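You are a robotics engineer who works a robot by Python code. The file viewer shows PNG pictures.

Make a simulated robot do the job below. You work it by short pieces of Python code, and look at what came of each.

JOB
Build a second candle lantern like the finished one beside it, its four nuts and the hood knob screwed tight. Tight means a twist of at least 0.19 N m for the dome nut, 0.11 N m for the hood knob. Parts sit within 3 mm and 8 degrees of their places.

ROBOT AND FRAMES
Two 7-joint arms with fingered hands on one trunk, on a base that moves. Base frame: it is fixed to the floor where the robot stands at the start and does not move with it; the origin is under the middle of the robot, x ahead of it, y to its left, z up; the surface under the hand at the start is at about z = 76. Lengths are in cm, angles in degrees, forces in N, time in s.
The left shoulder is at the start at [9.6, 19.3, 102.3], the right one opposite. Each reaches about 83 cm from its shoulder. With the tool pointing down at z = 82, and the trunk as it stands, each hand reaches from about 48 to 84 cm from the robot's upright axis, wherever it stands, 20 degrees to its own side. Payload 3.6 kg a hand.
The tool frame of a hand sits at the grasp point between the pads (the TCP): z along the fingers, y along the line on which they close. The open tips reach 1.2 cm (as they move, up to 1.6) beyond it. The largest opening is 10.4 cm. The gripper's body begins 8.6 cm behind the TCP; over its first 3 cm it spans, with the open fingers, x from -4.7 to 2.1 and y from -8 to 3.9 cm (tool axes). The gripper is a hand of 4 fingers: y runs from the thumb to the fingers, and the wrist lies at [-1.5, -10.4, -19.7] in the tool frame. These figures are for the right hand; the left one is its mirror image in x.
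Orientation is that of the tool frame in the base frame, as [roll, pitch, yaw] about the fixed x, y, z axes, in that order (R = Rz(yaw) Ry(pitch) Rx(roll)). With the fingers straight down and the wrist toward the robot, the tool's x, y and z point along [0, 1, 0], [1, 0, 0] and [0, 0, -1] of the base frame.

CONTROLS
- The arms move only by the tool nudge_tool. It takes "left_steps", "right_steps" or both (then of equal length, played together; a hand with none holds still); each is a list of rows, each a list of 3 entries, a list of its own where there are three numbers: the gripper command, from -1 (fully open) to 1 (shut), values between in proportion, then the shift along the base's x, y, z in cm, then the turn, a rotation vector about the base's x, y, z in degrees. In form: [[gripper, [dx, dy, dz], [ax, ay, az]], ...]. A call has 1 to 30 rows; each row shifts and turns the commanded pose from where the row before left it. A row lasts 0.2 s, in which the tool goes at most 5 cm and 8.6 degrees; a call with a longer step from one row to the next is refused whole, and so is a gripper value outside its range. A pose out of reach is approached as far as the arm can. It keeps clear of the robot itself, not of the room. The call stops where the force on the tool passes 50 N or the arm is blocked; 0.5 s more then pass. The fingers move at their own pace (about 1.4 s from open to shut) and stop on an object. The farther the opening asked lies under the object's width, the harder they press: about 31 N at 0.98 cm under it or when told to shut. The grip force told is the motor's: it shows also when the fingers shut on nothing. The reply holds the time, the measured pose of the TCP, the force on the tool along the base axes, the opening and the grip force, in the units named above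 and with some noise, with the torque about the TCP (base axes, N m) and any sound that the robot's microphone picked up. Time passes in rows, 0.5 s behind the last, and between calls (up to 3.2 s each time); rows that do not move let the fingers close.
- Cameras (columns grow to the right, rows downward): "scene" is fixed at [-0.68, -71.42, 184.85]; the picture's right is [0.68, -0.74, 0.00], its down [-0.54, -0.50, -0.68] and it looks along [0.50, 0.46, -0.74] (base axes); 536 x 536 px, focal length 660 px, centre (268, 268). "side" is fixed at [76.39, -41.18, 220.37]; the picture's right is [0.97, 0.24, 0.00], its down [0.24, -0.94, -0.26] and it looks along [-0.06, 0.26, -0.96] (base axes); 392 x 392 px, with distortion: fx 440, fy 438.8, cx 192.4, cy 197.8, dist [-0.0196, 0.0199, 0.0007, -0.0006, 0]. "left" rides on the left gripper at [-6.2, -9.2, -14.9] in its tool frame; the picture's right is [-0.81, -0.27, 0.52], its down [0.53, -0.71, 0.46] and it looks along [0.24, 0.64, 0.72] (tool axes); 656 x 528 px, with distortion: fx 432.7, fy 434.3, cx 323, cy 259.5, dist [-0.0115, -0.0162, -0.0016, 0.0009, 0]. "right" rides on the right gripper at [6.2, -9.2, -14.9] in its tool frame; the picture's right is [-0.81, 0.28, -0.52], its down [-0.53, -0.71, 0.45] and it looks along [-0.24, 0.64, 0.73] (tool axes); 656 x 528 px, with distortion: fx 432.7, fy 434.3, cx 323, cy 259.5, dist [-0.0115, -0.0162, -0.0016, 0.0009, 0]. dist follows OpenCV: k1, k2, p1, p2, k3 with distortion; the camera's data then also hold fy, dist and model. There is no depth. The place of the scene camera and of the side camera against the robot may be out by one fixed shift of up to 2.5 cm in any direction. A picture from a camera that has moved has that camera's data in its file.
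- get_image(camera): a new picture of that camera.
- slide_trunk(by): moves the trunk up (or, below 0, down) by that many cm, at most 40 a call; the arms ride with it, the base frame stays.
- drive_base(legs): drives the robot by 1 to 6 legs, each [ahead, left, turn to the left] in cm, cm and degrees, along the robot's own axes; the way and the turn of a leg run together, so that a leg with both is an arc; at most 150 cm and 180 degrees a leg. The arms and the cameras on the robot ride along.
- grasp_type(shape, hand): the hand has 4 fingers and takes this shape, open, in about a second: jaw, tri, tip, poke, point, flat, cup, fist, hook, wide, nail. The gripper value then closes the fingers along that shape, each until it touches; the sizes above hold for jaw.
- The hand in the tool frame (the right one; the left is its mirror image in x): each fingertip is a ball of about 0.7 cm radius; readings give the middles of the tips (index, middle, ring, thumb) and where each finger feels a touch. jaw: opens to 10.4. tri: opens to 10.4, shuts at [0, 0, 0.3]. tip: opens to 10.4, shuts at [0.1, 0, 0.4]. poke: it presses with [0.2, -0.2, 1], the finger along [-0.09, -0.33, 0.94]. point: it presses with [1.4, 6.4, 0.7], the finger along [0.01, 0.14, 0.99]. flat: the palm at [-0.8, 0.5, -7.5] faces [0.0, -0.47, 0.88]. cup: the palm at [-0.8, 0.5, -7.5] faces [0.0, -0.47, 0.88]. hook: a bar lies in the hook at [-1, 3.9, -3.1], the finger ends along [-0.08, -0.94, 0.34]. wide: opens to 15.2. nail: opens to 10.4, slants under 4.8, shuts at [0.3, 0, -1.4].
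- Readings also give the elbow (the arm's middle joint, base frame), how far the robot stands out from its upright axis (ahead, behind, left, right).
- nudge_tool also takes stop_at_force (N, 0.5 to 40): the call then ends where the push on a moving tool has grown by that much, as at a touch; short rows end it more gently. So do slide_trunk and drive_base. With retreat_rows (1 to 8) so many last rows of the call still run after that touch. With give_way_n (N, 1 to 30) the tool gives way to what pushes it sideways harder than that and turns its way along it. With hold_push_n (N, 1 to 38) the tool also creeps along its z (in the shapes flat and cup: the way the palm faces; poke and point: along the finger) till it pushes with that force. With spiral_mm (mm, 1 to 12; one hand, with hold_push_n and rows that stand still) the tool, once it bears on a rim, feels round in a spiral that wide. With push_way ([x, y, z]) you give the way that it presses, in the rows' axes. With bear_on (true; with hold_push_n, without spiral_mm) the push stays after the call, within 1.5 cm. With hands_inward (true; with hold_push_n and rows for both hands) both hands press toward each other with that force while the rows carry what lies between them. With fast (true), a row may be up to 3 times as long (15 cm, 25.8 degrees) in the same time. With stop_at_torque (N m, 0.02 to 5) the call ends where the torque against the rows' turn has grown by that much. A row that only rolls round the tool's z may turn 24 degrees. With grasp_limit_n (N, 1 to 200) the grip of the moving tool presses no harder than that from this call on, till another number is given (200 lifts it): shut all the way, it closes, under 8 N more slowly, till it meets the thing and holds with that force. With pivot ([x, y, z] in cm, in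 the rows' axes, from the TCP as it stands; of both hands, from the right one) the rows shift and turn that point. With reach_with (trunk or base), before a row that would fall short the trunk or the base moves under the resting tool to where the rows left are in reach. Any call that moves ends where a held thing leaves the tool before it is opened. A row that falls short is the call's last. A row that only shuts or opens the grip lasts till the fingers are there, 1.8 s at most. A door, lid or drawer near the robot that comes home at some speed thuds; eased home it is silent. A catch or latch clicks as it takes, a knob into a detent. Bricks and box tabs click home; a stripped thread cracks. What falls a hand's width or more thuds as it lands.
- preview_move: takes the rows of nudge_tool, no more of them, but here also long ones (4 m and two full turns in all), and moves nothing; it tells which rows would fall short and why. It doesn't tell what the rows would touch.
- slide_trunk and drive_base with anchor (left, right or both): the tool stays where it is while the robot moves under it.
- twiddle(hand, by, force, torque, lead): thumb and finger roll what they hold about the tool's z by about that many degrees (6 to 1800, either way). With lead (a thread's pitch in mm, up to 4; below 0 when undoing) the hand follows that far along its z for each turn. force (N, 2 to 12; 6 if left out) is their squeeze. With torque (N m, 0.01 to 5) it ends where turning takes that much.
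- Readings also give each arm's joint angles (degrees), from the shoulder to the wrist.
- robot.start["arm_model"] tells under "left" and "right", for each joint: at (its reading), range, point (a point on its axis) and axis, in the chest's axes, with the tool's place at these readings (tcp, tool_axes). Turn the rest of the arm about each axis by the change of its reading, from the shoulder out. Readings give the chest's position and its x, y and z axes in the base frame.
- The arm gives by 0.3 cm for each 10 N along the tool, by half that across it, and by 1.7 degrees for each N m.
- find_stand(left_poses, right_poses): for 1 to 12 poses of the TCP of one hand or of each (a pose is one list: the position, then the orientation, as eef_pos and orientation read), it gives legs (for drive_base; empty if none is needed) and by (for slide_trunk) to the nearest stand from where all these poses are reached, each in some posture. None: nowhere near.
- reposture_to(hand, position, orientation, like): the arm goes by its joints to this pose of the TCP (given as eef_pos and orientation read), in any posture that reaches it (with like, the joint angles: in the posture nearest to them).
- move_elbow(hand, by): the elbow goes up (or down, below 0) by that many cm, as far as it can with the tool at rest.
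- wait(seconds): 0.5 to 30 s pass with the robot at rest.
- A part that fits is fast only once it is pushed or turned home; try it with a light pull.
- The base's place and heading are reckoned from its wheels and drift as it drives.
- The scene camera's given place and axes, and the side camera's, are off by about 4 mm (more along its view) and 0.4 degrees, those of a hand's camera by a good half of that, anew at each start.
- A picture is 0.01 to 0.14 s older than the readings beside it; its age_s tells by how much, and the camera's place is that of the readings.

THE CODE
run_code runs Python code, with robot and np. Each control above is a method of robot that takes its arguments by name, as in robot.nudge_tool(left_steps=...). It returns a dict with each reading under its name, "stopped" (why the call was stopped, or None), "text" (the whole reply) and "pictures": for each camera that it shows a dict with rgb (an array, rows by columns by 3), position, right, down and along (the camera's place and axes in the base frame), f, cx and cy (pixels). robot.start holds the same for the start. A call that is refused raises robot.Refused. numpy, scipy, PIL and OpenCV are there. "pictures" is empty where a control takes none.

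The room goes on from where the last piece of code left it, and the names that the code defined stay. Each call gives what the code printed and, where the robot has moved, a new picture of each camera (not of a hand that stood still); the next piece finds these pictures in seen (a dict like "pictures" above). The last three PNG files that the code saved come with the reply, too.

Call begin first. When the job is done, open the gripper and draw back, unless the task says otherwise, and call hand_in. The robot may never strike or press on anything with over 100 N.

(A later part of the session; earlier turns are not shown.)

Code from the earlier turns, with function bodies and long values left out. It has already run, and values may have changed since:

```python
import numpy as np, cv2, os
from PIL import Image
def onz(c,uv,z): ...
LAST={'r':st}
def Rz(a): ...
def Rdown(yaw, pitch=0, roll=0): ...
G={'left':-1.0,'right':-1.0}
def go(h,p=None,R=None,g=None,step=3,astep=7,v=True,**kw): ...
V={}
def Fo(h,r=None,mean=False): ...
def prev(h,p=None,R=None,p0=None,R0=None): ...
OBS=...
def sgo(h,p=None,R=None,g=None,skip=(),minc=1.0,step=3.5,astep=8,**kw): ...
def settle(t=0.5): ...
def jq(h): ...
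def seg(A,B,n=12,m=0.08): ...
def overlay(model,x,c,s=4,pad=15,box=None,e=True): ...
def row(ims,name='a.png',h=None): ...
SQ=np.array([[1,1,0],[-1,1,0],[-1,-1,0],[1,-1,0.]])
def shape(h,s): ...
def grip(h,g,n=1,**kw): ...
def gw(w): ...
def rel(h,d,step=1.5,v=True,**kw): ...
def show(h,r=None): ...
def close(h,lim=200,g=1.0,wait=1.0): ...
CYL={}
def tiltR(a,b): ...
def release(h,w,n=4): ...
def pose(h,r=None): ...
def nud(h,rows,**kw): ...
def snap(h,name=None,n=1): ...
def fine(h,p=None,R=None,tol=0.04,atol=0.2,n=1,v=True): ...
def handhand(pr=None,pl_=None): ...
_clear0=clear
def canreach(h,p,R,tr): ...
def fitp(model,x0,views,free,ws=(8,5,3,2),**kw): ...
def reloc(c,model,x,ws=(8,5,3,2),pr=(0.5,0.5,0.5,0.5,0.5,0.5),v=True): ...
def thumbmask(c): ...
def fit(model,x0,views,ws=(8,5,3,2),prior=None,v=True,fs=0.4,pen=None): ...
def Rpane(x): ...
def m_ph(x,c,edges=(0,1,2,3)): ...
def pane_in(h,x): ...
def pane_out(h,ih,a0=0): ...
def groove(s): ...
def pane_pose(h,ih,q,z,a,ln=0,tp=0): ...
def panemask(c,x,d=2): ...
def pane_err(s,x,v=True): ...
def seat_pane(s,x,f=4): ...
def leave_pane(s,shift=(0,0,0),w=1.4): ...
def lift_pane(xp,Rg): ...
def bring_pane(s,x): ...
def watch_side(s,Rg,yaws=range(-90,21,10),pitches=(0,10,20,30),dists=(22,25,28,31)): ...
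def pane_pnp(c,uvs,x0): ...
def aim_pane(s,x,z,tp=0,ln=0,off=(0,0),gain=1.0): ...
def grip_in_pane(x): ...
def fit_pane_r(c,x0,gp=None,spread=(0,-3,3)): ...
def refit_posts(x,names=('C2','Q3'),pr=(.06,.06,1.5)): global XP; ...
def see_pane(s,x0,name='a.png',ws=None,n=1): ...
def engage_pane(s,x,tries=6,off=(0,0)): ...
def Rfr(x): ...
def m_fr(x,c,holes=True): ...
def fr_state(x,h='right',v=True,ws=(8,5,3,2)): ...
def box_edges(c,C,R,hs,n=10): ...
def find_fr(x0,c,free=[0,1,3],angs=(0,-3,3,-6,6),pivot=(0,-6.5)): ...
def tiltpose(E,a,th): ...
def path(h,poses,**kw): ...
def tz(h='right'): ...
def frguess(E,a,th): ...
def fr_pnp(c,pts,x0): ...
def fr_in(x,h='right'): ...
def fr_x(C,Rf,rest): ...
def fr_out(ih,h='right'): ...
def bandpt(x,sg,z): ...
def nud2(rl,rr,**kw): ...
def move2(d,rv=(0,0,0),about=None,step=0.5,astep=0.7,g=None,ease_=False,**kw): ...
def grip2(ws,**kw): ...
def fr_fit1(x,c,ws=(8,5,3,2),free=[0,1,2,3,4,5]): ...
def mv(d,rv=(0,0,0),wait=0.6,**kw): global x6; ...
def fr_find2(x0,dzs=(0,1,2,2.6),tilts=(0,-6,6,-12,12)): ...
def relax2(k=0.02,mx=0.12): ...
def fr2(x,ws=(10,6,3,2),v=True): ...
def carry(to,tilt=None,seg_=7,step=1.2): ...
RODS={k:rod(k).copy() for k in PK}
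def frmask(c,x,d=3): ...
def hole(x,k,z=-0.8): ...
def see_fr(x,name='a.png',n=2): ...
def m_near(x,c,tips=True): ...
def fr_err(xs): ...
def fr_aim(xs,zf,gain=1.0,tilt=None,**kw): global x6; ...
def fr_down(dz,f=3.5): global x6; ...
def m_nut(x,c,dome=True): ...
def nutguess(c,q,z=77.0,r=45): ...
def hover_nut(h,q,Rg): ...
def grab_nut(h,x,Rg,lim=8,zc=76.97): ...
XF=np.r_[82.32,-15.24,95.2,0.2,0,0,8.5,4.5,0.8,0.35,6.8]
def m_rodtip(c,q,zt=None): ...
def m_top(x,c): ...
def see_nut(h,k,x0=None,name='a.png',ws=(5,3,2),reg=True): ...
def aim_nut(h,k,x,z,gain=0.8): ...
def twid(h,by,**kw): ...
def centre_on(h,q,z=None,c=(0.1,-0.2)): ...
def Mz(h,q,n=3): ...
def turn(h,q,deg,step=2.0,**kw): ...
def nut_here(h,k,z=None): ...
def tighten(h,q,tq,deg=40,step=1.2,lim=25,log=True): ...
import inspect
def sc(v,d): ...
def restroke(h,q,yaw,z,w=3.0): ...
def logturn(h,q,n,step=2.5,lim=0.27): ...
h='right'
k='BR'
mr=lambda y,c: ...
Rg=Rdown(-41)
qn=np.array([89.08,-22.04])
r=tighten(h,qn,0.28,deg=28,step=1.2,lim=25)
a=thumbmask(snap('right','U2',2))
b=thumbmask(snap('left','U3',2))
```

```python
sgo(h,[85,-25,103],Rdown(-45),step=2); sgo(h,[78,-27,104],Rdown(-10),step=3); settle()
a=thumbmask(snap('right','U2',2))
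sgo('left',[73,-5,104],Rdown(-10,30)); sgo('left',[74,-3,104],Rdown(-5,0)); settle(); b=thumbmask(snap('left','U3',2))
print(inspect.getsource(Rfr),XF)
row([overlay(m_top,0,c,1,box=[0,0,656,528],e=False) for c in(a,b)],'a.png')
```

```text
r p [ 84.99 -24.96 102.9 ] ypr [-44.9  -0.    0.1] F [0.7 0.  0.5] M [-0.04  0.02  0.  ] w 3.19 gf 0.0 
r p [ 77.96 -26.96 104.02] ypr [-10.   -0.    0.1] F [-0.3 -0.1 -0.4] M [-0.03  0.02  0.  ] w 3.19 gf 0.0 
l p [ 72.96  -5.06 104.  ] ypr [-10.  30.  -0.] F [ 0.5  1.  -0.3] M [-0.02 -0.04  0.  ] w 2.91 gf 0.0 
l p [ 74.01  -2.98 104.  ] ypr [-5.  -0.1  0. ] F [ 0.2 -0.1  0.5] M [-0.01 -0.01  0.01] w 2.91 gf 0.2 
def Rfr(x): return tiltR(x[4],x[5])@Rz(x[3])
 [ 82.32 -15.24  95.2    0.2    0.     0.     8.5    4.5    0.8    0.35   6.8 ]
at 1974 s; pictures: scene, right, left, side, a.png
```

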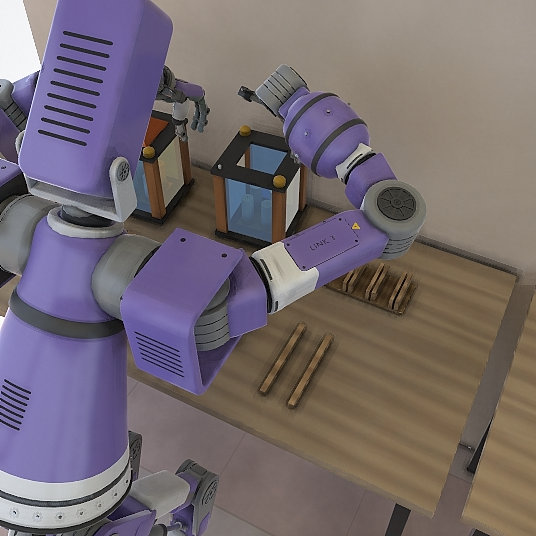

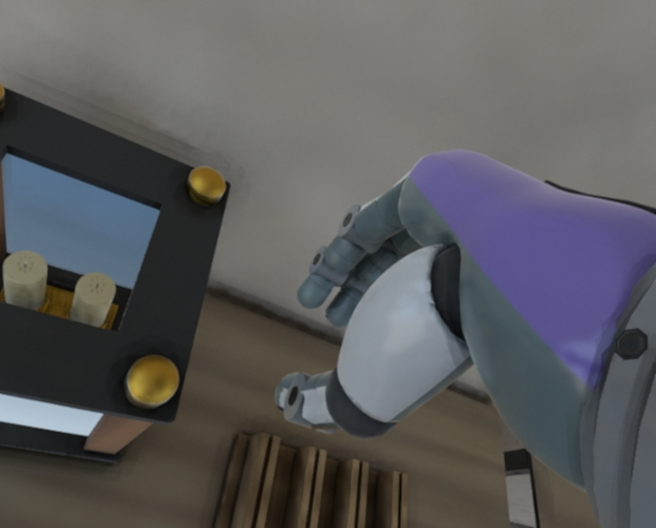

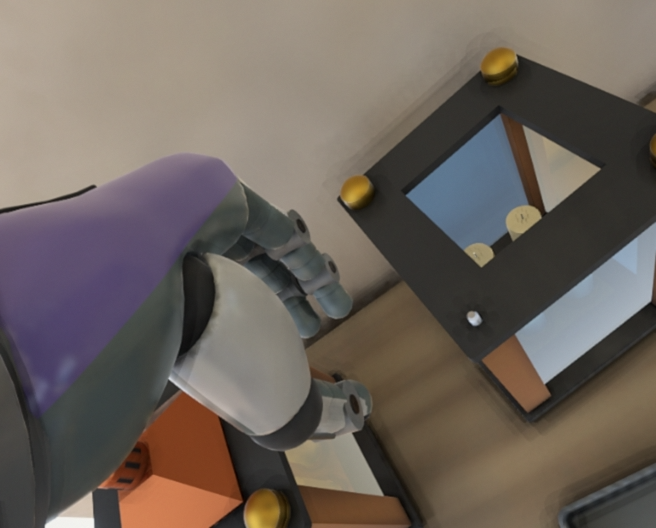

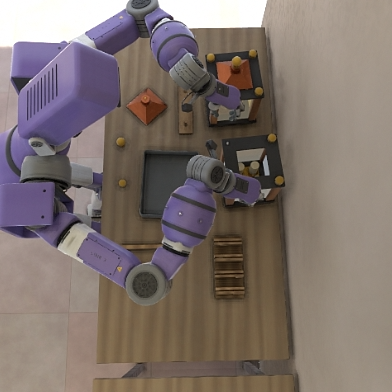

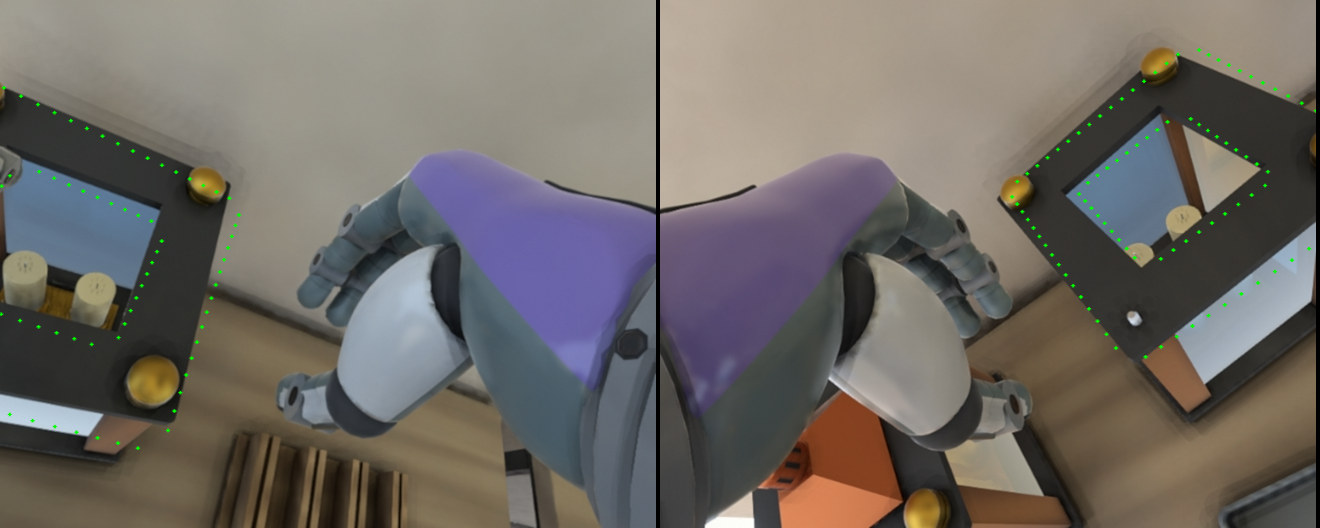

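```python
XF_old=XF.copy(); RODS_old={k_:v.copy() for k_,v in RODS.items()}
def m_topx(x,c):
    xr=c.get('xref',x); C=np.array(x[:3]); R=Rz(x[3]); cl=Rz(xr[3]).T@(np.array(c['position'])-np.array(xr[:3])); out=[]; steep=cl[2]>8
    for i in range(4):
        A,B=SQ[i],SQ[(i+1)%4]; n=(A+B)/2
        if cl@n>8.5: out.append((seg(C+R@(A*8.5+[0,0,-0.8]),C+R@(B*8.5+[0,0,-0.8]),16,0.12),'edge','rgb'))
        else: out.append((seg(C+R@(A*8.5),C+R@(B*8.5),16,0.16),'edge','rgb'))
        if steep:
            z=-0.8 if cl@n<4.2 else 0; out.append((seg(C+R@(A*4.5+[0,0,z]),C+R@(B*4.5+[0,0,z]),9,0.12),'edge','rgb'))
    return out
P=[onz(b,uv,95.2) for uv in((337,199),(519,54),(474,360))]; print(np.round(P,2))
C0=(P[1]+P[2])/2; e=P[1]-P[0]; yaw0=np.degrees(np.arctan2(e[1],e[0]))+90; print(C0,yaw0)
for vs in([a],[b],[a,b]): xf=fitp(m_topx,np.r_[C0[:2],95.2,yaw0],vs,[0,1,3],ws=(8,5,3,2))
row([overlay(m_topx,xf,c,1,box=[0,0,656,528],e=False) for c in(a,b)],'a.png')
```

```text
[[ 90.58  -5.62  95.2 ]
 [ 90.75 -22.74  95.2 ]
 [ 73.66  -7.21  95.2 ]]
[ 82.2  -14.98  95.2 ] 0.5658676985352429
fit [ 81.83 -14.85   5.04] inliers ['31/31'] med 0.13
fit [ 82.29 -14.84   4.89] inliers ['49/52'] med 0.35
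fit [ 81.95 -14.85   4.94] inliers ['26/28', '50/58'] med 0.37
at 1974 s; pictures: a.png
```

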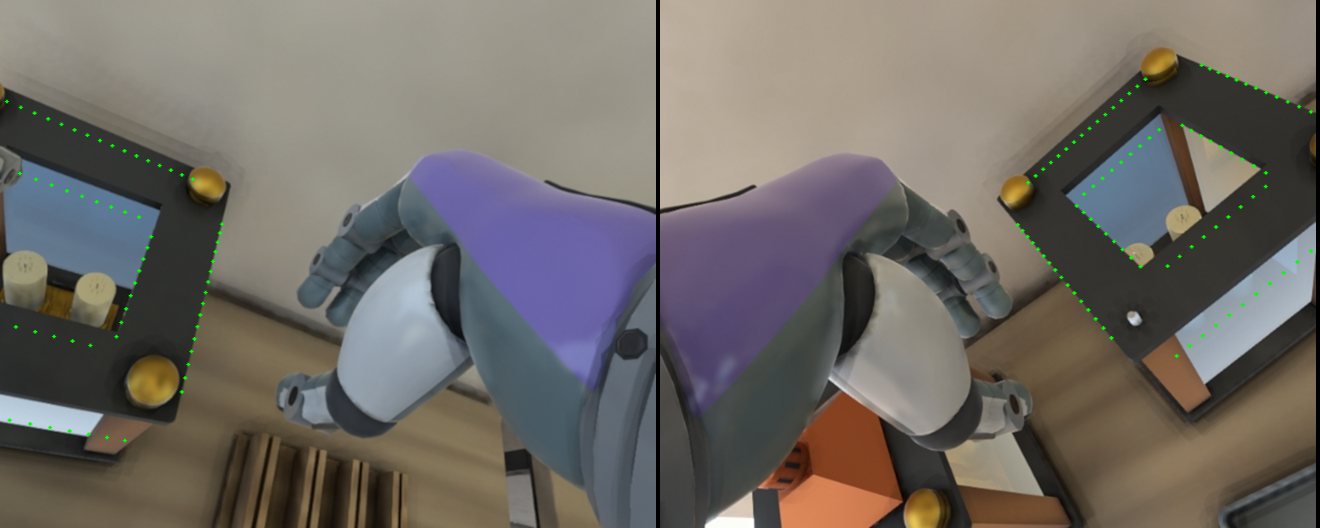

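```python
for vs in([a],[b],[a,b]): xf=fitp(m_topx,np.r_[83.0,-14.8,95.2,5],vs,[0,1,3],ws=(8,5,3,2))
row([overlay(m_topx,xf,c,1,box=[0,0,656,528],e=False) for c in(a,b)],'a.png')
def setframe(xf):
    global RODS
    D=Rz(xf[3]-XF[3])[:2,:2]
    for k_ in RODS: RODS[k_]=xf[:2]+D@(RODS[k_]-XF[:2])
    XF[:2]=xf[:2]; XF[3]=xf[3]
    for k_ in RODS: CYL['r'+k_]=(RODS[k_][0],RODS[k_][1])+tuple(CYL['r'+k_][2:])
    e=8.5*(abs(np.cos(np.radians(XF[3])))+abs(np.sin(np.radians(XF[3]))))
    OBS['lan']=(XF[0]-e,XF[0]+e,XF[1]-e,XF[1]+e,76,95.25); print({k_:v.round(2) for k_,v in RODS.items()})
CYL['rBR']=(0,0,1.2,97.05); setframe(xf)
k='BR'
for y in(-35,-41,-50,-55,-60,-65,-68,-72): print(y,_clear0(h,np.r_[RODS[k],96.65],Rdown(y),1.5,('rBR','lan')),_clear0(h,np.r_[RODS[k],96.65],Rdown(y),3.0,('rBR','lan')),canreach(h,np.r_[RODS[k],96.65],Rdown(y),13.6))
```

```text
fit [ 82.97 -14.75   5.1 ] inliers ['63/63'] med 0.15
fit [ 82.97 -14.77   5.02] inliers ['91/92'] med 0.46
fit [ 82.97 -14.76   5.06] inliers ['63/63', '90/92'] med 0.3
{'FL': array([75.57, -8.59]), 'FR': array([ 76.82, -22.11]), 'BL': array([89.13, -7.41]), 'BR': array([ 90.3 , -20.81])}
-35 (-0.1, 'wall') (-0.7, 'wall') 1
-41 (0.1, 'wall') (-0.5, 'wall') 1
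-50 (0.4, 'wall') (-0.0, 'wall') 1
-55 (0.6, 'wall') (0.2, 'wall') 1
-60 (0.8, 'wall') (0.5, 'wall') 1
-65 (1.0, 'wall') (0.8, 'wall') 0
-68 (0.6, 'wall') (0.6, 'wall') 0
-72 (-0.2, 'wall') (-0.2, 'wall') 0
at 1974 s; pictures: a.png
```

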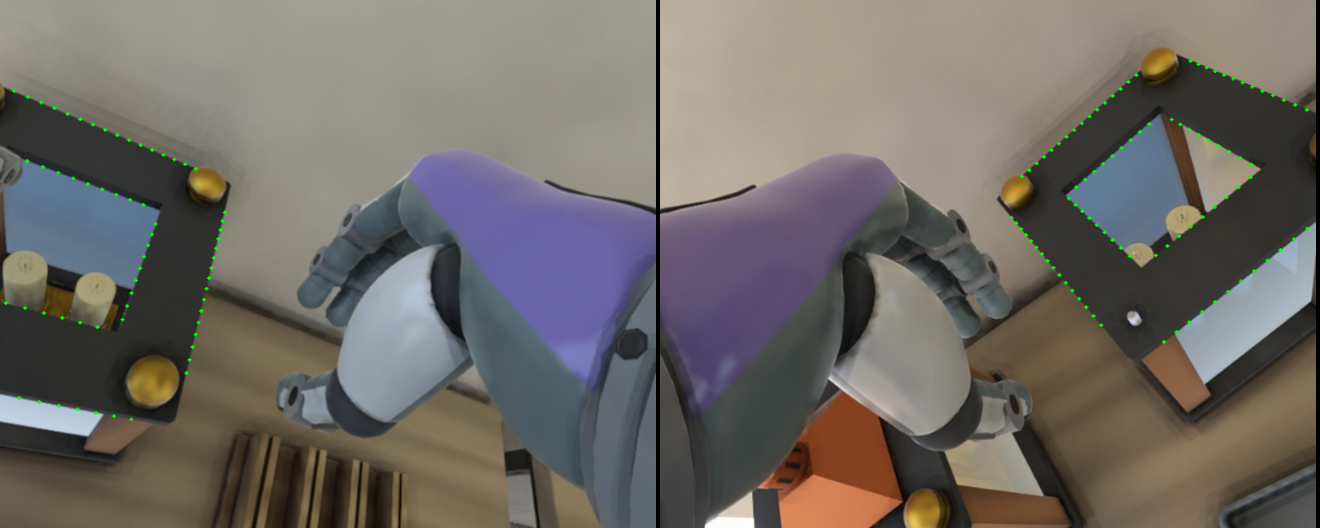

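```python
h='right'; k='FR'; Rg=Rdown(25,1.5)
sgo(h,np.r_[RODS[k],99.5],Rg,step=2); settle(); qn=nut_here(h,k); print(qn,jq(h),handhand())
go(h,np.r_[qn,96.72]-Rg@np.array([0,-0.05,0]),Rg,step=0.2,stop_at_force=2.5); settle(); show(h); print(LAST['r']['right_fingertips'])
close(h,14); print(LAST['r']['right_fingertips'])
```

```text
r p [ 76.87 -22.11  99.5 ] ypr [25.   1.5  0. ] F [-0.2  1.1  0.1] M [0.03 0.   0.  ] w 3.19 gf 0.1 
   nut [-0.05  0.01] cam shift [-0.03  0.16  0.04]
[ 76.75 -22.02] [113.6  41.3 -76.3 106.4  64.1 -71.2  41.7] 9.7
r p [ 76.84 -22.01  96.71] ypr [24.9  1.5  0. ] F [-0.  -0.4 -0.9] M [ 0.03 -0.02 -0.01] w 3.19 gf 0.0 
r p [ 76.84 -22.01  96.71] ypr [24.9  1.5  0. ] F [ 0.2  0.1 -0.5] M [-0.01  0.01 -0.02] w 3.19 gf 0.0 
[[0.9, 2.26, 0.32], [-0.79, 2.29, 0.45], [-2.54, -0.65, -5.43], [0.04, -2.42, 0.31]]
r p [ 76.85 -22.02  96.7 ] ypr [24.9  1.3  0. ] F [-1.5  0.1 -0.1] M [-0.04  0.07  0.  ] w 1.61 gf 14.1 touch [[0.72, 1.02, 0.15], [-0.69, 0.86, 0.32], None, [-0.01, -1.22, 0.31]]
[[0.95, 1.26, 0.36], [-0.92, 1.31, 0.32], [-2.51, -0.52, -6.57], [-0.04, -1.79, 0.21]]
at 1982 s; pictures: scene, right, side
```

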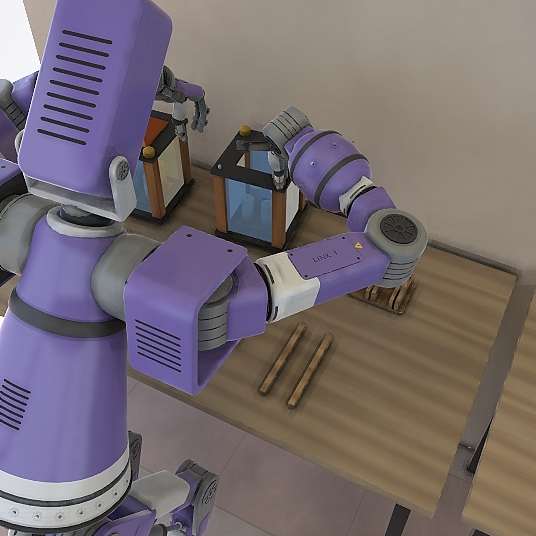

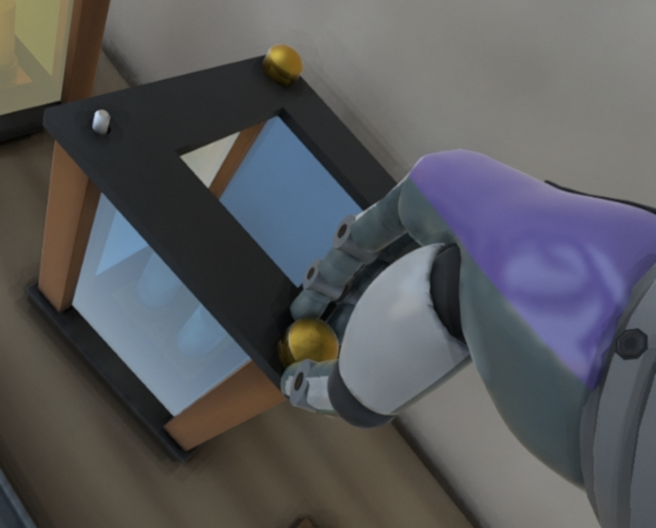

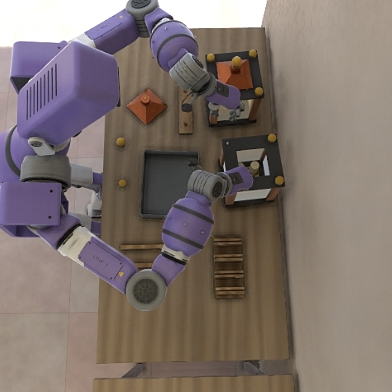

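```python
def m_topt(x,c):
    xr=c.get('xref',x); C=np.array(x[:3]); R=tiltR(x[4],x[5])@Rz(x[3]); cl=Rz(xr[3]).T@(np.array(c['position'])-np.array(xr[:3])); out=[]; steep=cl[2]>8
    for i in range(4):
        A,B=SQ[i],SQ[(i+1)%4]; n=(A+B)/2
        if cl@n>8.5: out.append((seg(C+R@(A*8.5+[0,0,-0.8]),C+R@(B*8.5+[0,0,-0.8]),16,0.12),'edge','rgb'))
        else: out.append((seg(C+R@(A*8.5),C+R@(B*8.5),16,0.16),'edge','rgb'))
        if steep:
            z=-0.8 if cl@n<4.2 else 0; out.append((seg(C+R@(A*4.5+[0,0,z]),C+R@(B*4.5+[0,0,z]),9,0.12),'edge','rgb'))
    return out
def seeframe(x,cams=('left','right')):
    cs=[thumbmask(snap(c,None,1)) for c in cams]; x=fit(m_topt,x,cs,ws=(6,4,3,2),v=False); print('   frame',x.round(2)); return x
xt=seeframe(np.r_[XF[:4],0,0]); xt0=xt.copy()
for i in range(3):
    p,R=pose(h); r=path(h,[(p+np.array([-0.3,0.02,0])*t,Rz(-1.2*t)@R) for t in(.25,.5,.75,1)]+[(p+np.array([-0.3,0.02,0]),Rz(-1.2)@R)]*2); show(h); xt=seeframe(xt)
    if np.linalg.norm(Fo(h))>14 or np.abs(xt[4:]-xt0[4:]).max()>1.2: break
```

```text
   frame [ 82.97 -14.76  95.38   5.22   0.68  -0.13]
r p [ 76.59 -22.    96.69] ypr [23.8  1.4  0. ] F [ 1.7  0.3 -0.2] M [-0.06 -0.02 -0.04] w 1.6 gf 14.0 touch [[0.6, 1.16, 0.21], [-0.8, 1.0, 0.37], None, [-0.17, -1.31, 0.29]]
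   frame [ 82.89 -14.74  95.37   5.15   0.24  -0.01]
r p [ 76.37 -22.01  96.68] ypr [22.6  1.5  0. ] F [ 5.7  1.1 -0. ] M [ 0.01 -0.01  0.01] w 1.69 gf 13.7 touch [[0.74, 1.21, 0.31], [-0.76, 1.15, 0.28], None, [-0.07, -1.08, 0.21]]
   frame [ 82.89 -14.69  95.34   5.13   0.12   0.03]
r p [ 76.15 -21.99  96.65] ypr [21.4  1.6 -0. ] F [11.  2. -0.] M [-0.02 -0.05  0.04] w 1.78 gf 13.9 touch [[0.6, 1.3, 0.41], [-0.74, 1.33, 0.28], None, [-0.19, -0.95, 0.17]]
   frame [ 82.83 -14.71  95.33   5.12  -0.47  -0.15]
at 1986 s; pictures: scene, right, side
```

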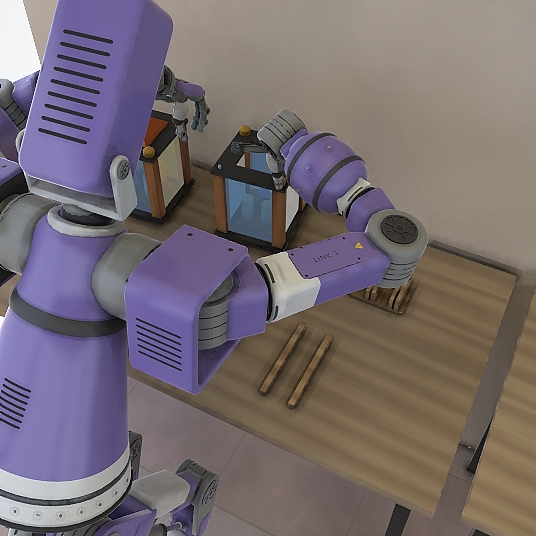

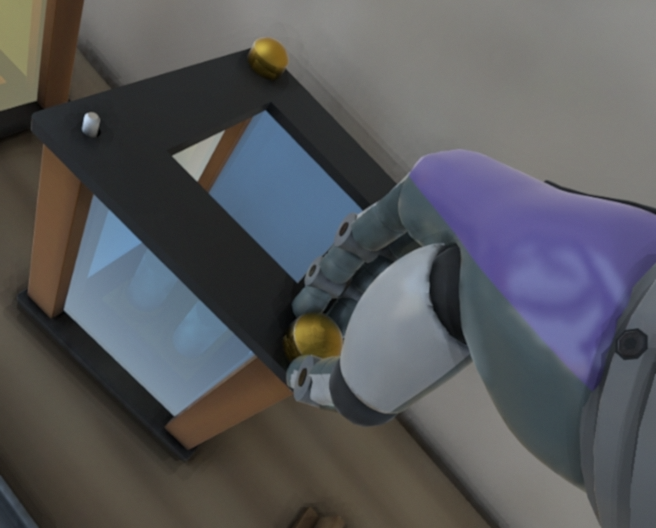

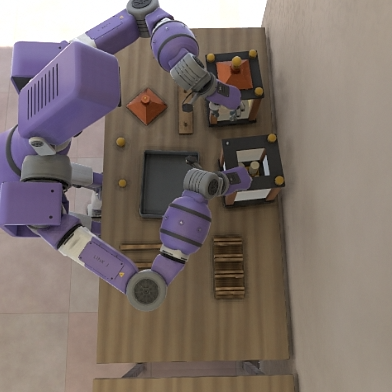

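```python
close(h,24)
xt=seeframe(xt,('left',)); xt0=xt.copy(); A0=snap('left',None,2)
for i in range(3):
    p,R=pose(h); r=path(h,[(p+np.array([-0.25,0.0,0])*t,Rz(-0.3*t)@R) for t in(.25,.5,.75,1)]+[(p+np.array([-0.25,0.0,0]),Rz(-0.3)@R)]*2); show(h); xt=seeframe(xt,('left',))
    if np.linalg.norm(Fo(h))>20 or np.abs(xt[4:]-xt0[4:]).max()>1.0: break
A1=snap('left',None,2)
Image.fromarray(np.dstack([A0['rgb'][...,1],A1['rgb'][...,1],A1['rgb'][...,1]])[0:450,300:656].repeat(2,0).repeat(2,1)).save('a.png')
```

```text
r p [ 76.15 -21.99  96.65] ypr [21.4  1.6 -0. ] F [10.9  1.4 -0.1] M [-0.01 -0.04  0.01] w 1.52 gf 24.2 touch [[0.84, 1.12, 0.26], [-0.77, 1.36, 0.41], None, [-0.08, -0.98, 0.15]]
   frame [ 82.91 -14.7   95.3    5.09  -0.24   0.04]
r p [ 76.05 -22.45  96.81] ypr [20.7  1.7 -0.7] F [11.  -0.2  0.7] M [-0.34 -0.05 -0.08] w 1.29 gf 24.5 touch [[0.97, 1.73, 0.3], [-0.82, 1.13, 1.24], None, [0.41, -0.38, 0.19]]
   frame [ 82.95 -14.66  95.3    5.09  -0.12  -0.03]
r p [ 75.74 -22.36  97.3 ] ypr [20.3  2.1 -0.4] F [ 7.8 -5.5  3.2] M [-0.12 -0.18 -0.21] w 0.66 gf 16.1 touch [[1.09, 1.21, 0.8], [-0.85, 1.66, 1.54], None, [-0.06, -0.07, 0.74]]
   frame [ 82.97 -14.67  95.25   4.99  -0.15   0.01]
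r p [ 75.54 -22.28  97.27] ypr [20.   2.2 -0.4] F [ 6.4 -5.6  9.5] M [-0.06 -0.15 -0.21] w 0.74 gf 24.4 touch [[1.0, 1.27, 0.95], [-0.95, 1.79, 1.54], None, [-0.04, -0.02, 0.74]]
   frame [ 82.95 -14.72  95.25   4.99  -0.16  -0.04]
at 1993 s; pictures: scene, right, side, a.png
```

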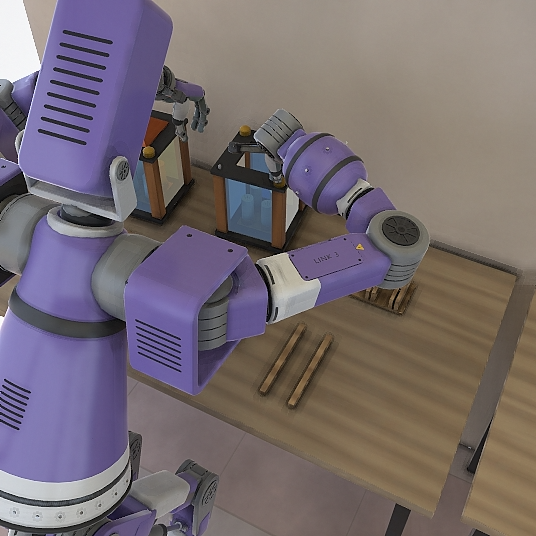

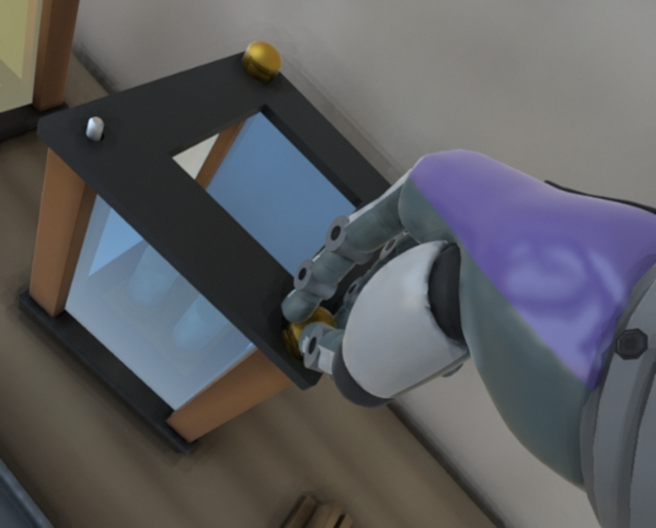

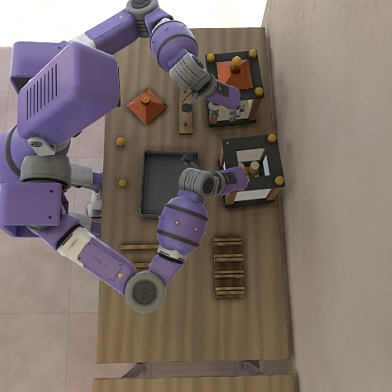

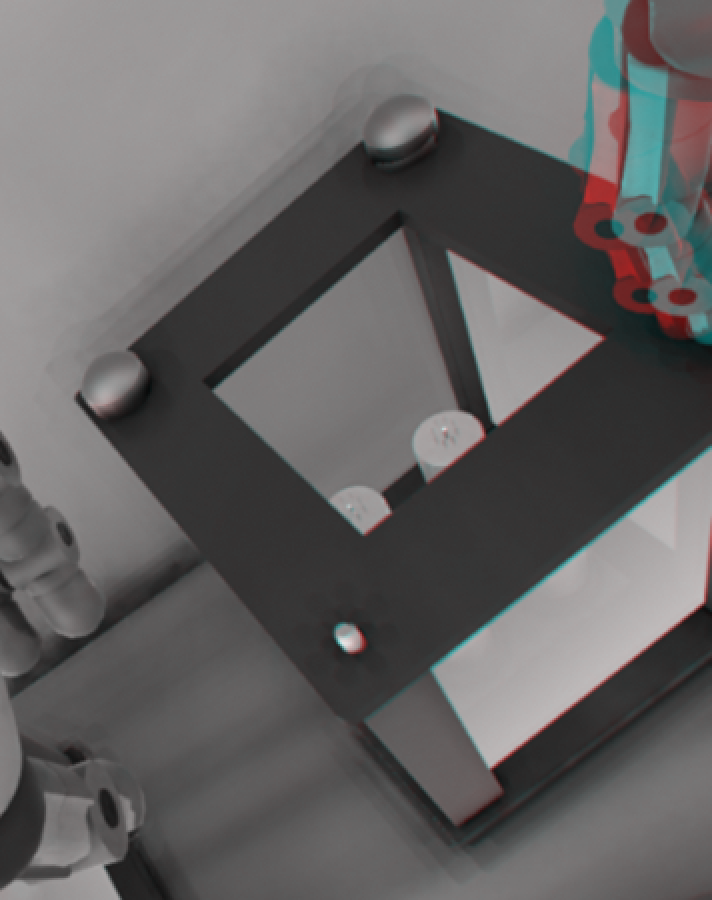

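```python
nud(h,[[G[h],[0.3,0.1,0.15],[0,0,0]]]*2); show(h); release(h,3.4,5); rel(h,[0,0,3],0.6,stop_at_force=5); settle()
xt=seeframe(xt,('left',))
sgo(h,[76.5,-17.6,100.5],Rdown(5),g=gw(5.6),step=2); settle(); show(h); print(LAST['r']['right_fingertips'],handhand())
a=thumbmask(snap('right','U2',2)); b=thumbmask(snap('left','U3',2)); xf=fitp(m_topx,XF[:4],[a,b],[0,1,3],ws=(5,3,2))
```

```text
r p [ 76.04 -22.14  97.49] ypr [20.   2.1 -0.4] F [-1.7 -8.3  7.5] M [-0.18 -0.   -0.19] w 0.66 gf 24.1 touch [[0.84, 1.2, 0.95], [-1.01, 1.65, 1.55], None, [-0.1, -0.14, 0.63]]
r p [ 76.04 -22.14  97.49] ypr [20.   2.1 -0.4] F [ 0.2 -0.3 -0.4] M [ 0.02  0.   -0.03] w 3.36 gf 0.1 
r p [ 75.88 -21.86 100.08] ypr [20.3  1.4 -0.1] F [-0.3 -0.2 -0.5] M [0.   0.01 0.01] w 3.36 gf 0.1 
   frame [ 82.92 -14.7   95.26   5.01  -0.17  -0.09]
r p [ 76.48 -17.54 100.42] ypr [4.9 0.1 0. ] F [ 0.4 -0.2  0.4] M [ 0.04 -0.   -0.01] w 5.31 gf 0.0 
r p [ 76.49 -17.51 100.42] ypr [4.9 0.1 0.1] F [ 0.2  0.1 -0.6] M [ 0.    0.   -0.01] w 5.31 gf 0.0 
[[0.99, 3.44, 0.38], [-0.89, 3.48, 0.35], [-2.49, -0.72, -5.5], [-0.06, -3.59, 0.25]] 2.3
fit [ 82.97 -14.71   4.89] inliers ['67/70', '84/90'] med 0.3
at 2001 s; pictures: scene, right, side
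```

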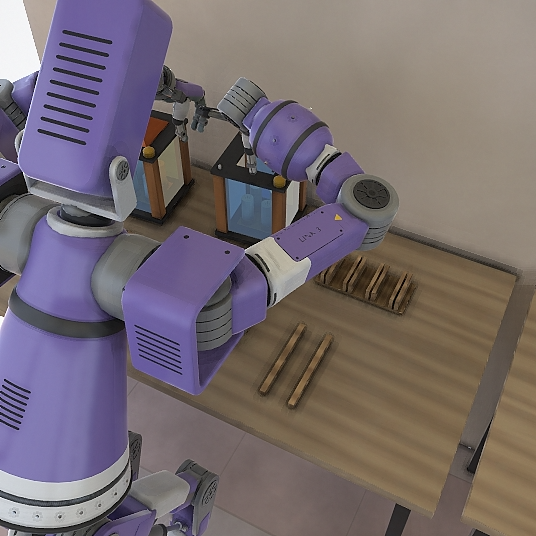

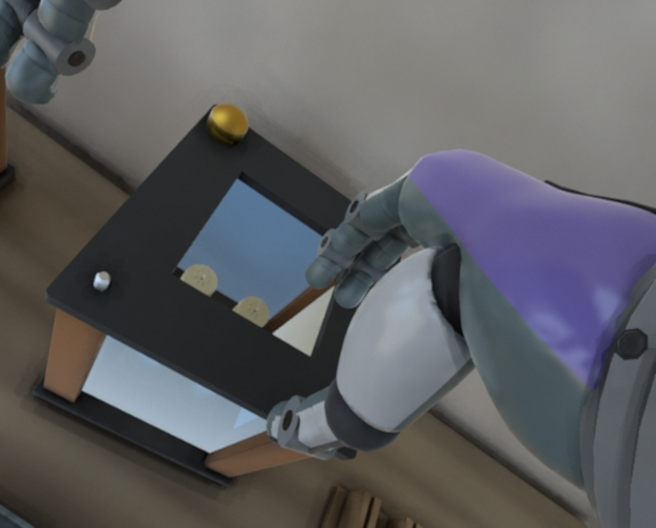

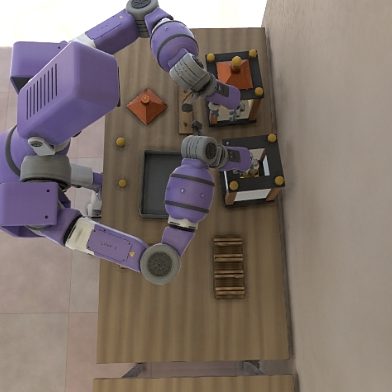

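```python
sgo('left',[74,1,105.5],Rdown(-15),skip=('hand',)); settle()
setframe(xf); Rg=Rdown(XF[3]); pb=np.r_[XF[:2],0]+Rz(XF[3])@np.array([-6.5,-2.1,0])+[0,0,94.85]
print(pb,handhand(pr=(pb,Rg)),handhand(pr=(pb+[-1.5,0,0],Rdown(-2))))
fine(h,pb+[0,0,3],Rg); go(h,pb,Rg,step=0.25,stop_at_force=3); settle(); show(h)
close(h,20); print(LAST['r']['right_fingertips'])
xt=seeframe(xt,('left',)); A0=snap('left',None,2)
```

```text
l p [ 74.05   1.02 105.48] ypr [-15.1   0.1  -0.1] F [ 1.  -0.8 -0.1] M [ 0.04  0.05 -0.04] w 2.91 gf 0.0 
{'FL': array([75.6 , -8.51]), 'FR': array([ 76.8 , -22.04]), 'BL': array([89.16, -7.37]), 'BR': array([ 90.29, -20.77])}
[ 76.68 -17.35  94.85] 10.9 10.0
r p [ 76.69 -17.34  97.87] ypr [4.9 0.  0.1] F [ 0.3 -0.3 -0.3] M [ 0.01 -0.    0.  ] w 5.31 gf 0.1 
r p [ 76.65 -17.39  94.86] ypr [5. 0. 0.] F [ 0.1 -0.1  0.8] M [-0.03 -0.06  0.02] w 5.31 gf 0.1 
r p [ 76.68 -17.39  94.85] ypr [5.  0.1 0. ] F [ 0.1 -0.1 -0.2] M [ 0.03 -0.01 -0.03] w 5.31 gf 0.1 
r p [ 76.5  -17.4   94.37] ypr [ 5.  -0.1  0.1] F [-2.6  0.3 -3.1] M [0.01 0.1  0.  ] w 3.06 gf 20.3 touch [[0.92, 1.94, -0.28], [-0.93, 2.04, -0.28], None, [-0.07, -2.0, -0.15]]
[[0.95, 2.25, 0.37], [-0.97, 2.04, 0.29], [-2.5, -0.6, -6.55], [0.0, -2.24, 0.18]]
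   frame [ 83.   -14.76  95.03   5.02  -0.59  -0.  ]
at 2009 s; pictures: scene, right, left, side
```

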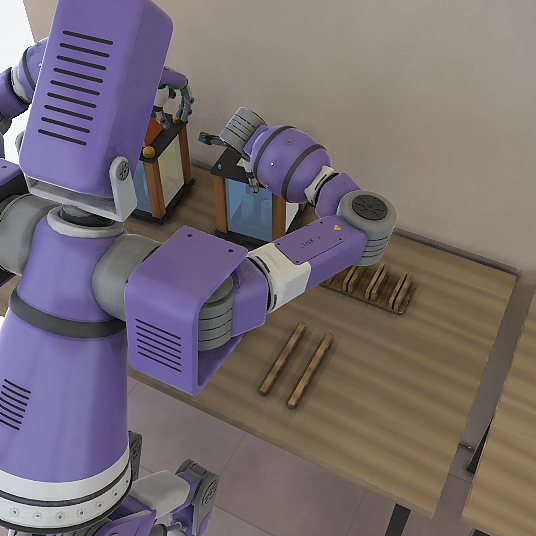

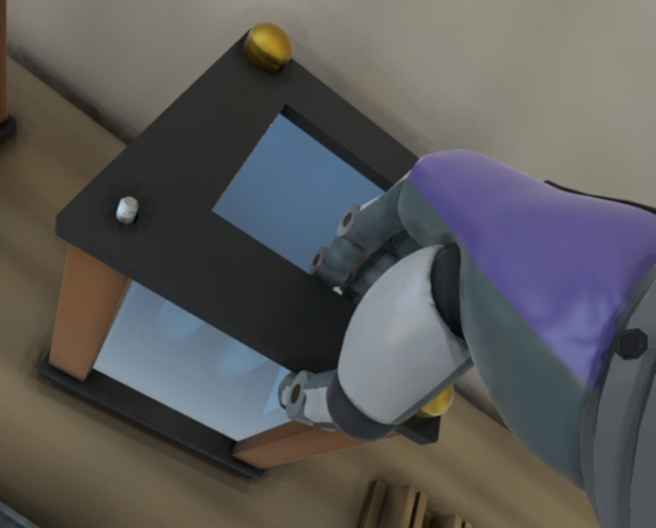

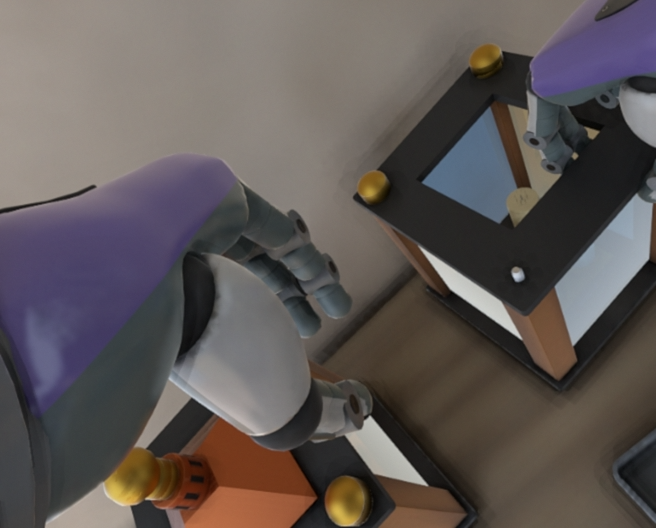

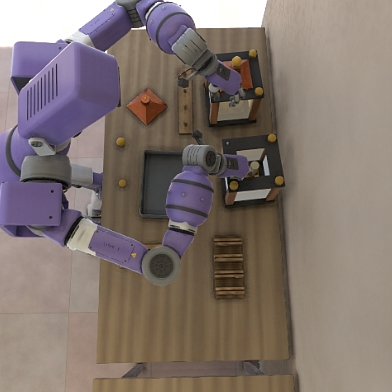

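```python
xt0=xt.copy()
def pullstep(d,a):
    global xt
    p,R=pose(h); d=np.array(d,float); r=path(h,[(p+d*t,Rz(a*t)@R) for t in(.2,.4,.6,.8,1,1,1)]); show(h); xt=seeframe(xt,('left',))
    return np.linalg.norm(Fo(h))>24 or np.abs(xt[4:]-xt0[4:]).max()>1.0 or bool(r['stopped'])
for i in range(4):
    if pullstep([-0.25,0,0],-1.5): break
A1=snap('left',None,2)
def diffim(A0,A1,box=(300,20,656,420)):
    Image.fromarray(np.dstack([A0['rgb'][...,1],A1['rgb'][...,1],A1['rgb'][...,1]])[box[1]:box[3],box[0]:box[2]].repeat(2,0).repeat(2,1)).save('a.png')
diffim(A0,A1)
```

```text
r p [ 76.35 -17.41  94.38] ypr [ 3.7 -0.1 -0. ] F [-0.6  1.9 -7.8] M [0.01 0.16 0.04] w 3.03 gf 20.4 touch [[0.91, 2.07, -0.15], [-0.94, 2.04, -0.2], None, [0.01, -1.87, -0.25]]
   frame [ 82.93 -14.78  95.03   4.96  -0.71   0.  ]
r p [ 76.18 -17.43  94.35] ypr [ 2.3 -0.2 -0. ] F [ 3.7  1.8 -8.2] M [0.01 0.16 0.12] w 3.0 gf 19.2 touch [[0.91, 2.17, -0.11], [-0.93, 2.21, -0.28], None, [-0.08, -1.77, -0.23]]
   frame [ 82.94 -14.79  95.12   4.9   -0.72   0.06]
r p [ 76.02 -17.41  94.32] ypr [ 0.8 -0.2  0. ] F [ 8.5  1.  -9.2] M [0.02 0.24 0.18] w 3.04 gf 20.4 touch [[1.02, 2.29, -0.29], [-0.76, 2.43, -0.28], None, [0.02, -1.67, -0.21]]
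   frame [ 82.94 -14.8   95.14   4.88  -0.74   0.03]
r p [ 75.85 -17.38  94.3 ] ypr [-0.7 -0.2  0.1] F [ 8.6  1.  -9.6] M [0.03 0.21 0.1 ] w 3.15 gf 20.1 touch [[0.99, 2.53, -0.33], [-0.85, 2.76, -0.29], None, [-0.14, -1.43, -0.38]]
   frame [ 82.92 -14.79  95.22   4.9   -0.47   0.11]
at 2015 s; pictures: scene, right, side, a.png
```

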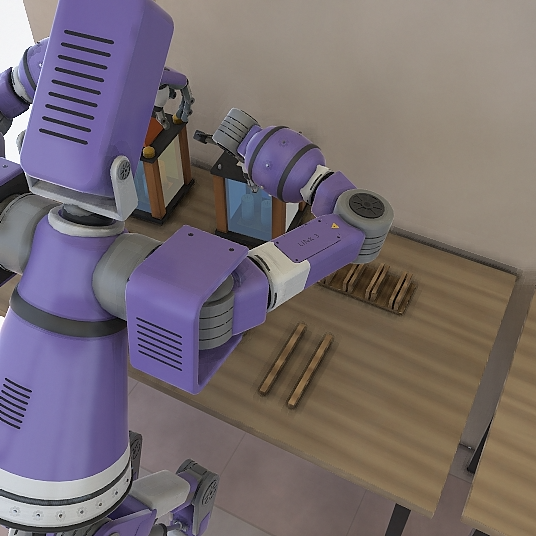

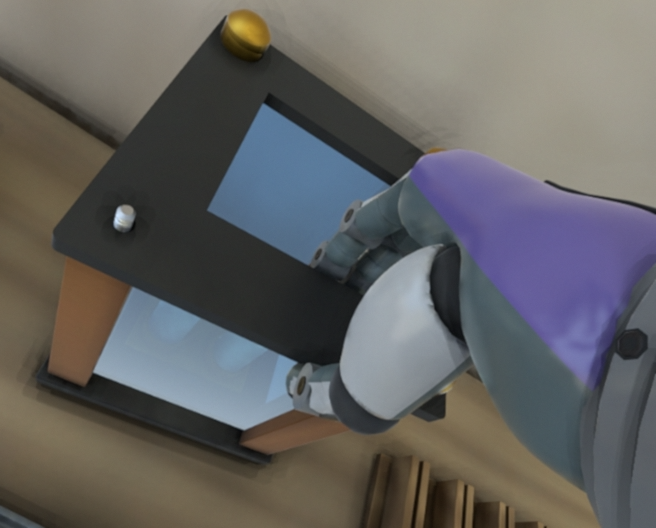

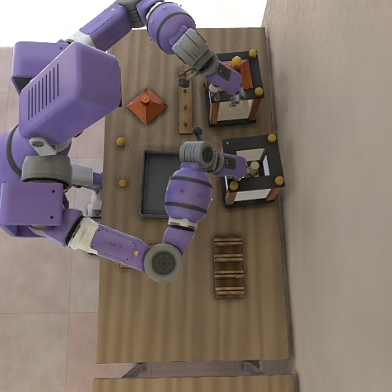

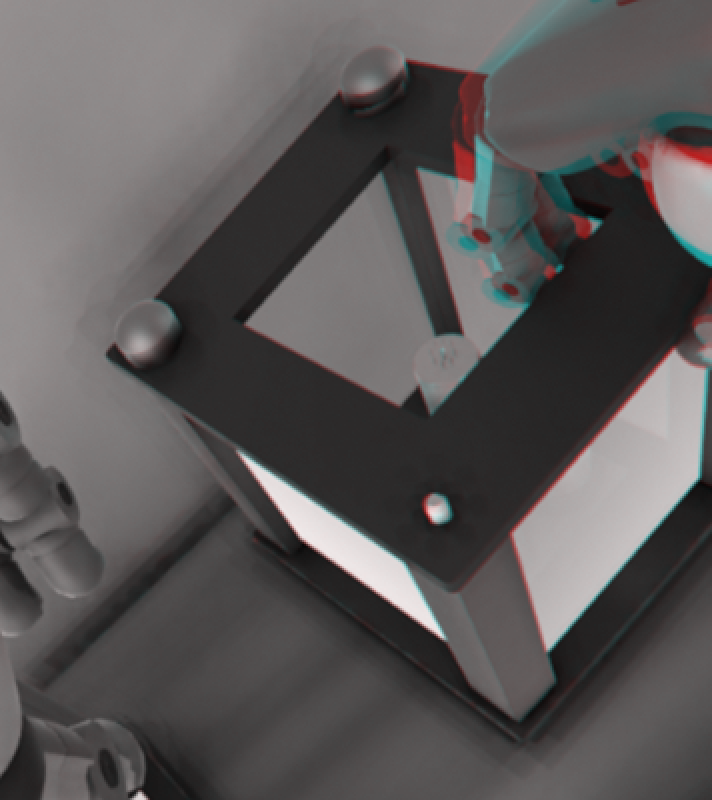

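```python
close(h,200); xt=seeframe(xt,('left',))
for i in range(3):
    if pullstep([-0.2,0,0.05],-0.5): break
A1=snap('left',None,2); diffim(A0,A1); print(LAST['r']['right_fingertips'])
```

```text
r p [ 75.87 -17.44  93.86] ypr [-1.  -0.7 -0.1] F [  3.8   0.2 -15.6] M [-0.02  0.32  0.02] w 2.63 gf 31.4 touch [[1.09, 2.7, -0.79], [-0.82, 2.82, -0.83], None, None]
   frame [ 82.83 -14.7   95.41   5.19   0.34  -0.08]
r p [ 75.73 -17.42  93.86] ypr [-1.4 -0.7 -0.2] F [  9.8   0.5 -19.4] M [-0.06  0.22  0.  ] w 2.41 gf 31.2 touch [[1.14, 2.59, -0.96], [-0.81, 2.77, -0.84], None, None]
   frame [ 82.84 -14.71  95.29   5.07  -0.09   0.01]
r p [ 75.47 -17.42  93.84] ypr [-1.9 -1.  -0.3] F [  1.8   1.  -27. ] M [-0.02 -0.25 -0.12] w 1.54 gf 30.6 touch [[1.36, 2.35, -1.52], [-0.94, 0.51, 0.22], None, None]
   frame [ 82.24 -15.09  95.41   3.47   1.56   0.24]
[[1.2, 1.57, 0.44], [-0.79, 1.1, 0.23], [-2.55, -0.36, -6.49], [-0.07, -0.89, 0.02]]
at 2021 s; pictures: scene, right, side, a.png
```

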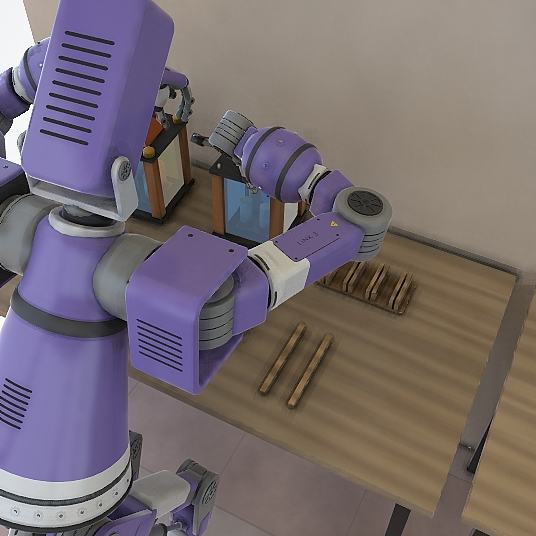

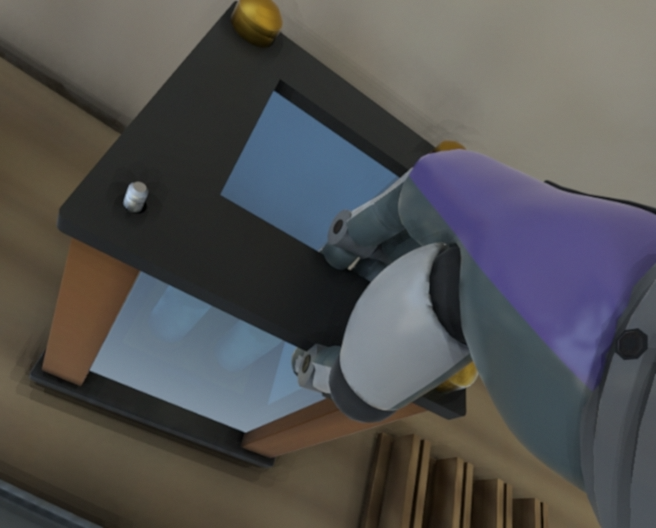

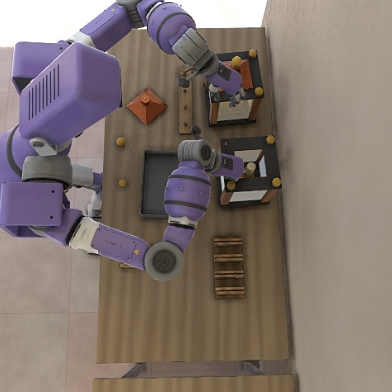

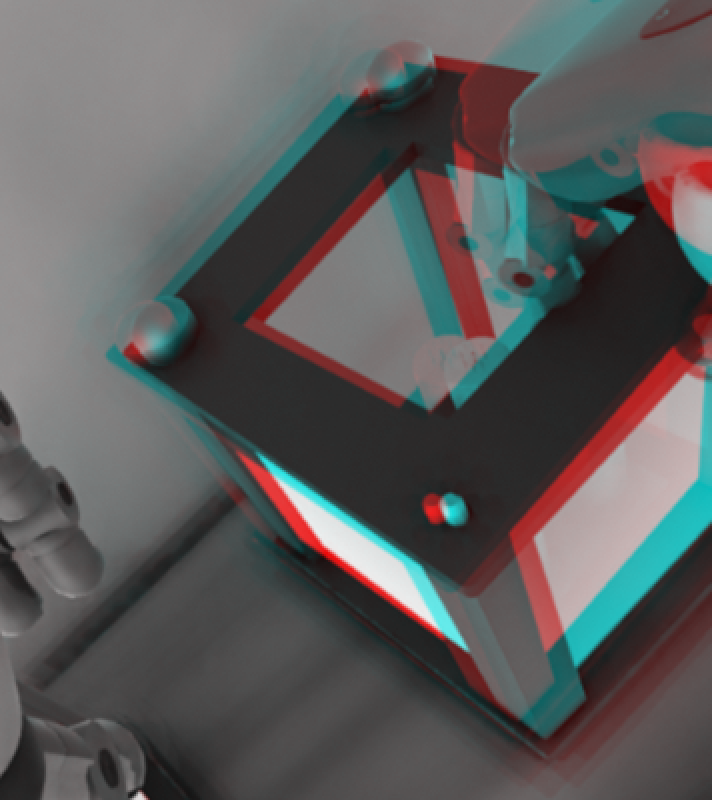

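```python
for i in range(6):
    nud(h,[[G[h],[0,0,-0.08],[0,0,0]]]*2); show(h); xt=seeframe(xt,('left',))
    if Fo(h)[2]>-10: break
```

```text
r p [ 75.39 -17.42  93.74] ypr [-1.8 -1.1 -0.4] F [ -6.   -1.2 -20.8] M [-0.19  0.71  0.03] w 1.14 gf 31.3 touch [[0.83, 2.02, -1.18], None, None, None]
   frame [ 81.92 -14.91  95.23   1.41   1.31   0.23]
r p [ 75.13 -17.44  94.1 ] ypr [-1.9  0.1  0. ] F [ -5.3  -3.3 -13.4] M [ 0.04 -0.11 -0.06] w 1.14 gf 30.4 touch [[1.0, 2.07, -0.93], [-0.77, 2.22, -0.92], None, [0.11, -1.79, -1.08]]
   frame [ 81.98 -14.9   95.3    1.36   1.58   0.25]
r p [ 75.13 -17.44  93.94] ypr [-1.9  0.1  0. ] F [ -5.6  -2.8 -12. ] M [ 0.05 -0.09 -0.09] w 1.14 gf 30.8 touch [[1.03, 2.1, -1.04], [-0.69, 2.24, -0.96], None, [0.13, -1.81, -1.25]]
   frame [ 81.97 -14.9   95.33   1.39   1.7    0.21]
r p [ 75.17 -17.43  93.84] ypr [-1.9  0.2  0.1] F [-7.3 -2.8 -9.2] M [ 0.05 -0.12 -0.04] w 1.15 gf 30.7 touch [[0.99, 2.15, -1.14], [-0.66, 2.25, -1.08], None, [0.1, -1.94, -1.3]]
   frame [ 81.98 -14.9   95.32   1.39   1.7    0.23]
at 2025 s; pictures: scene, side
```

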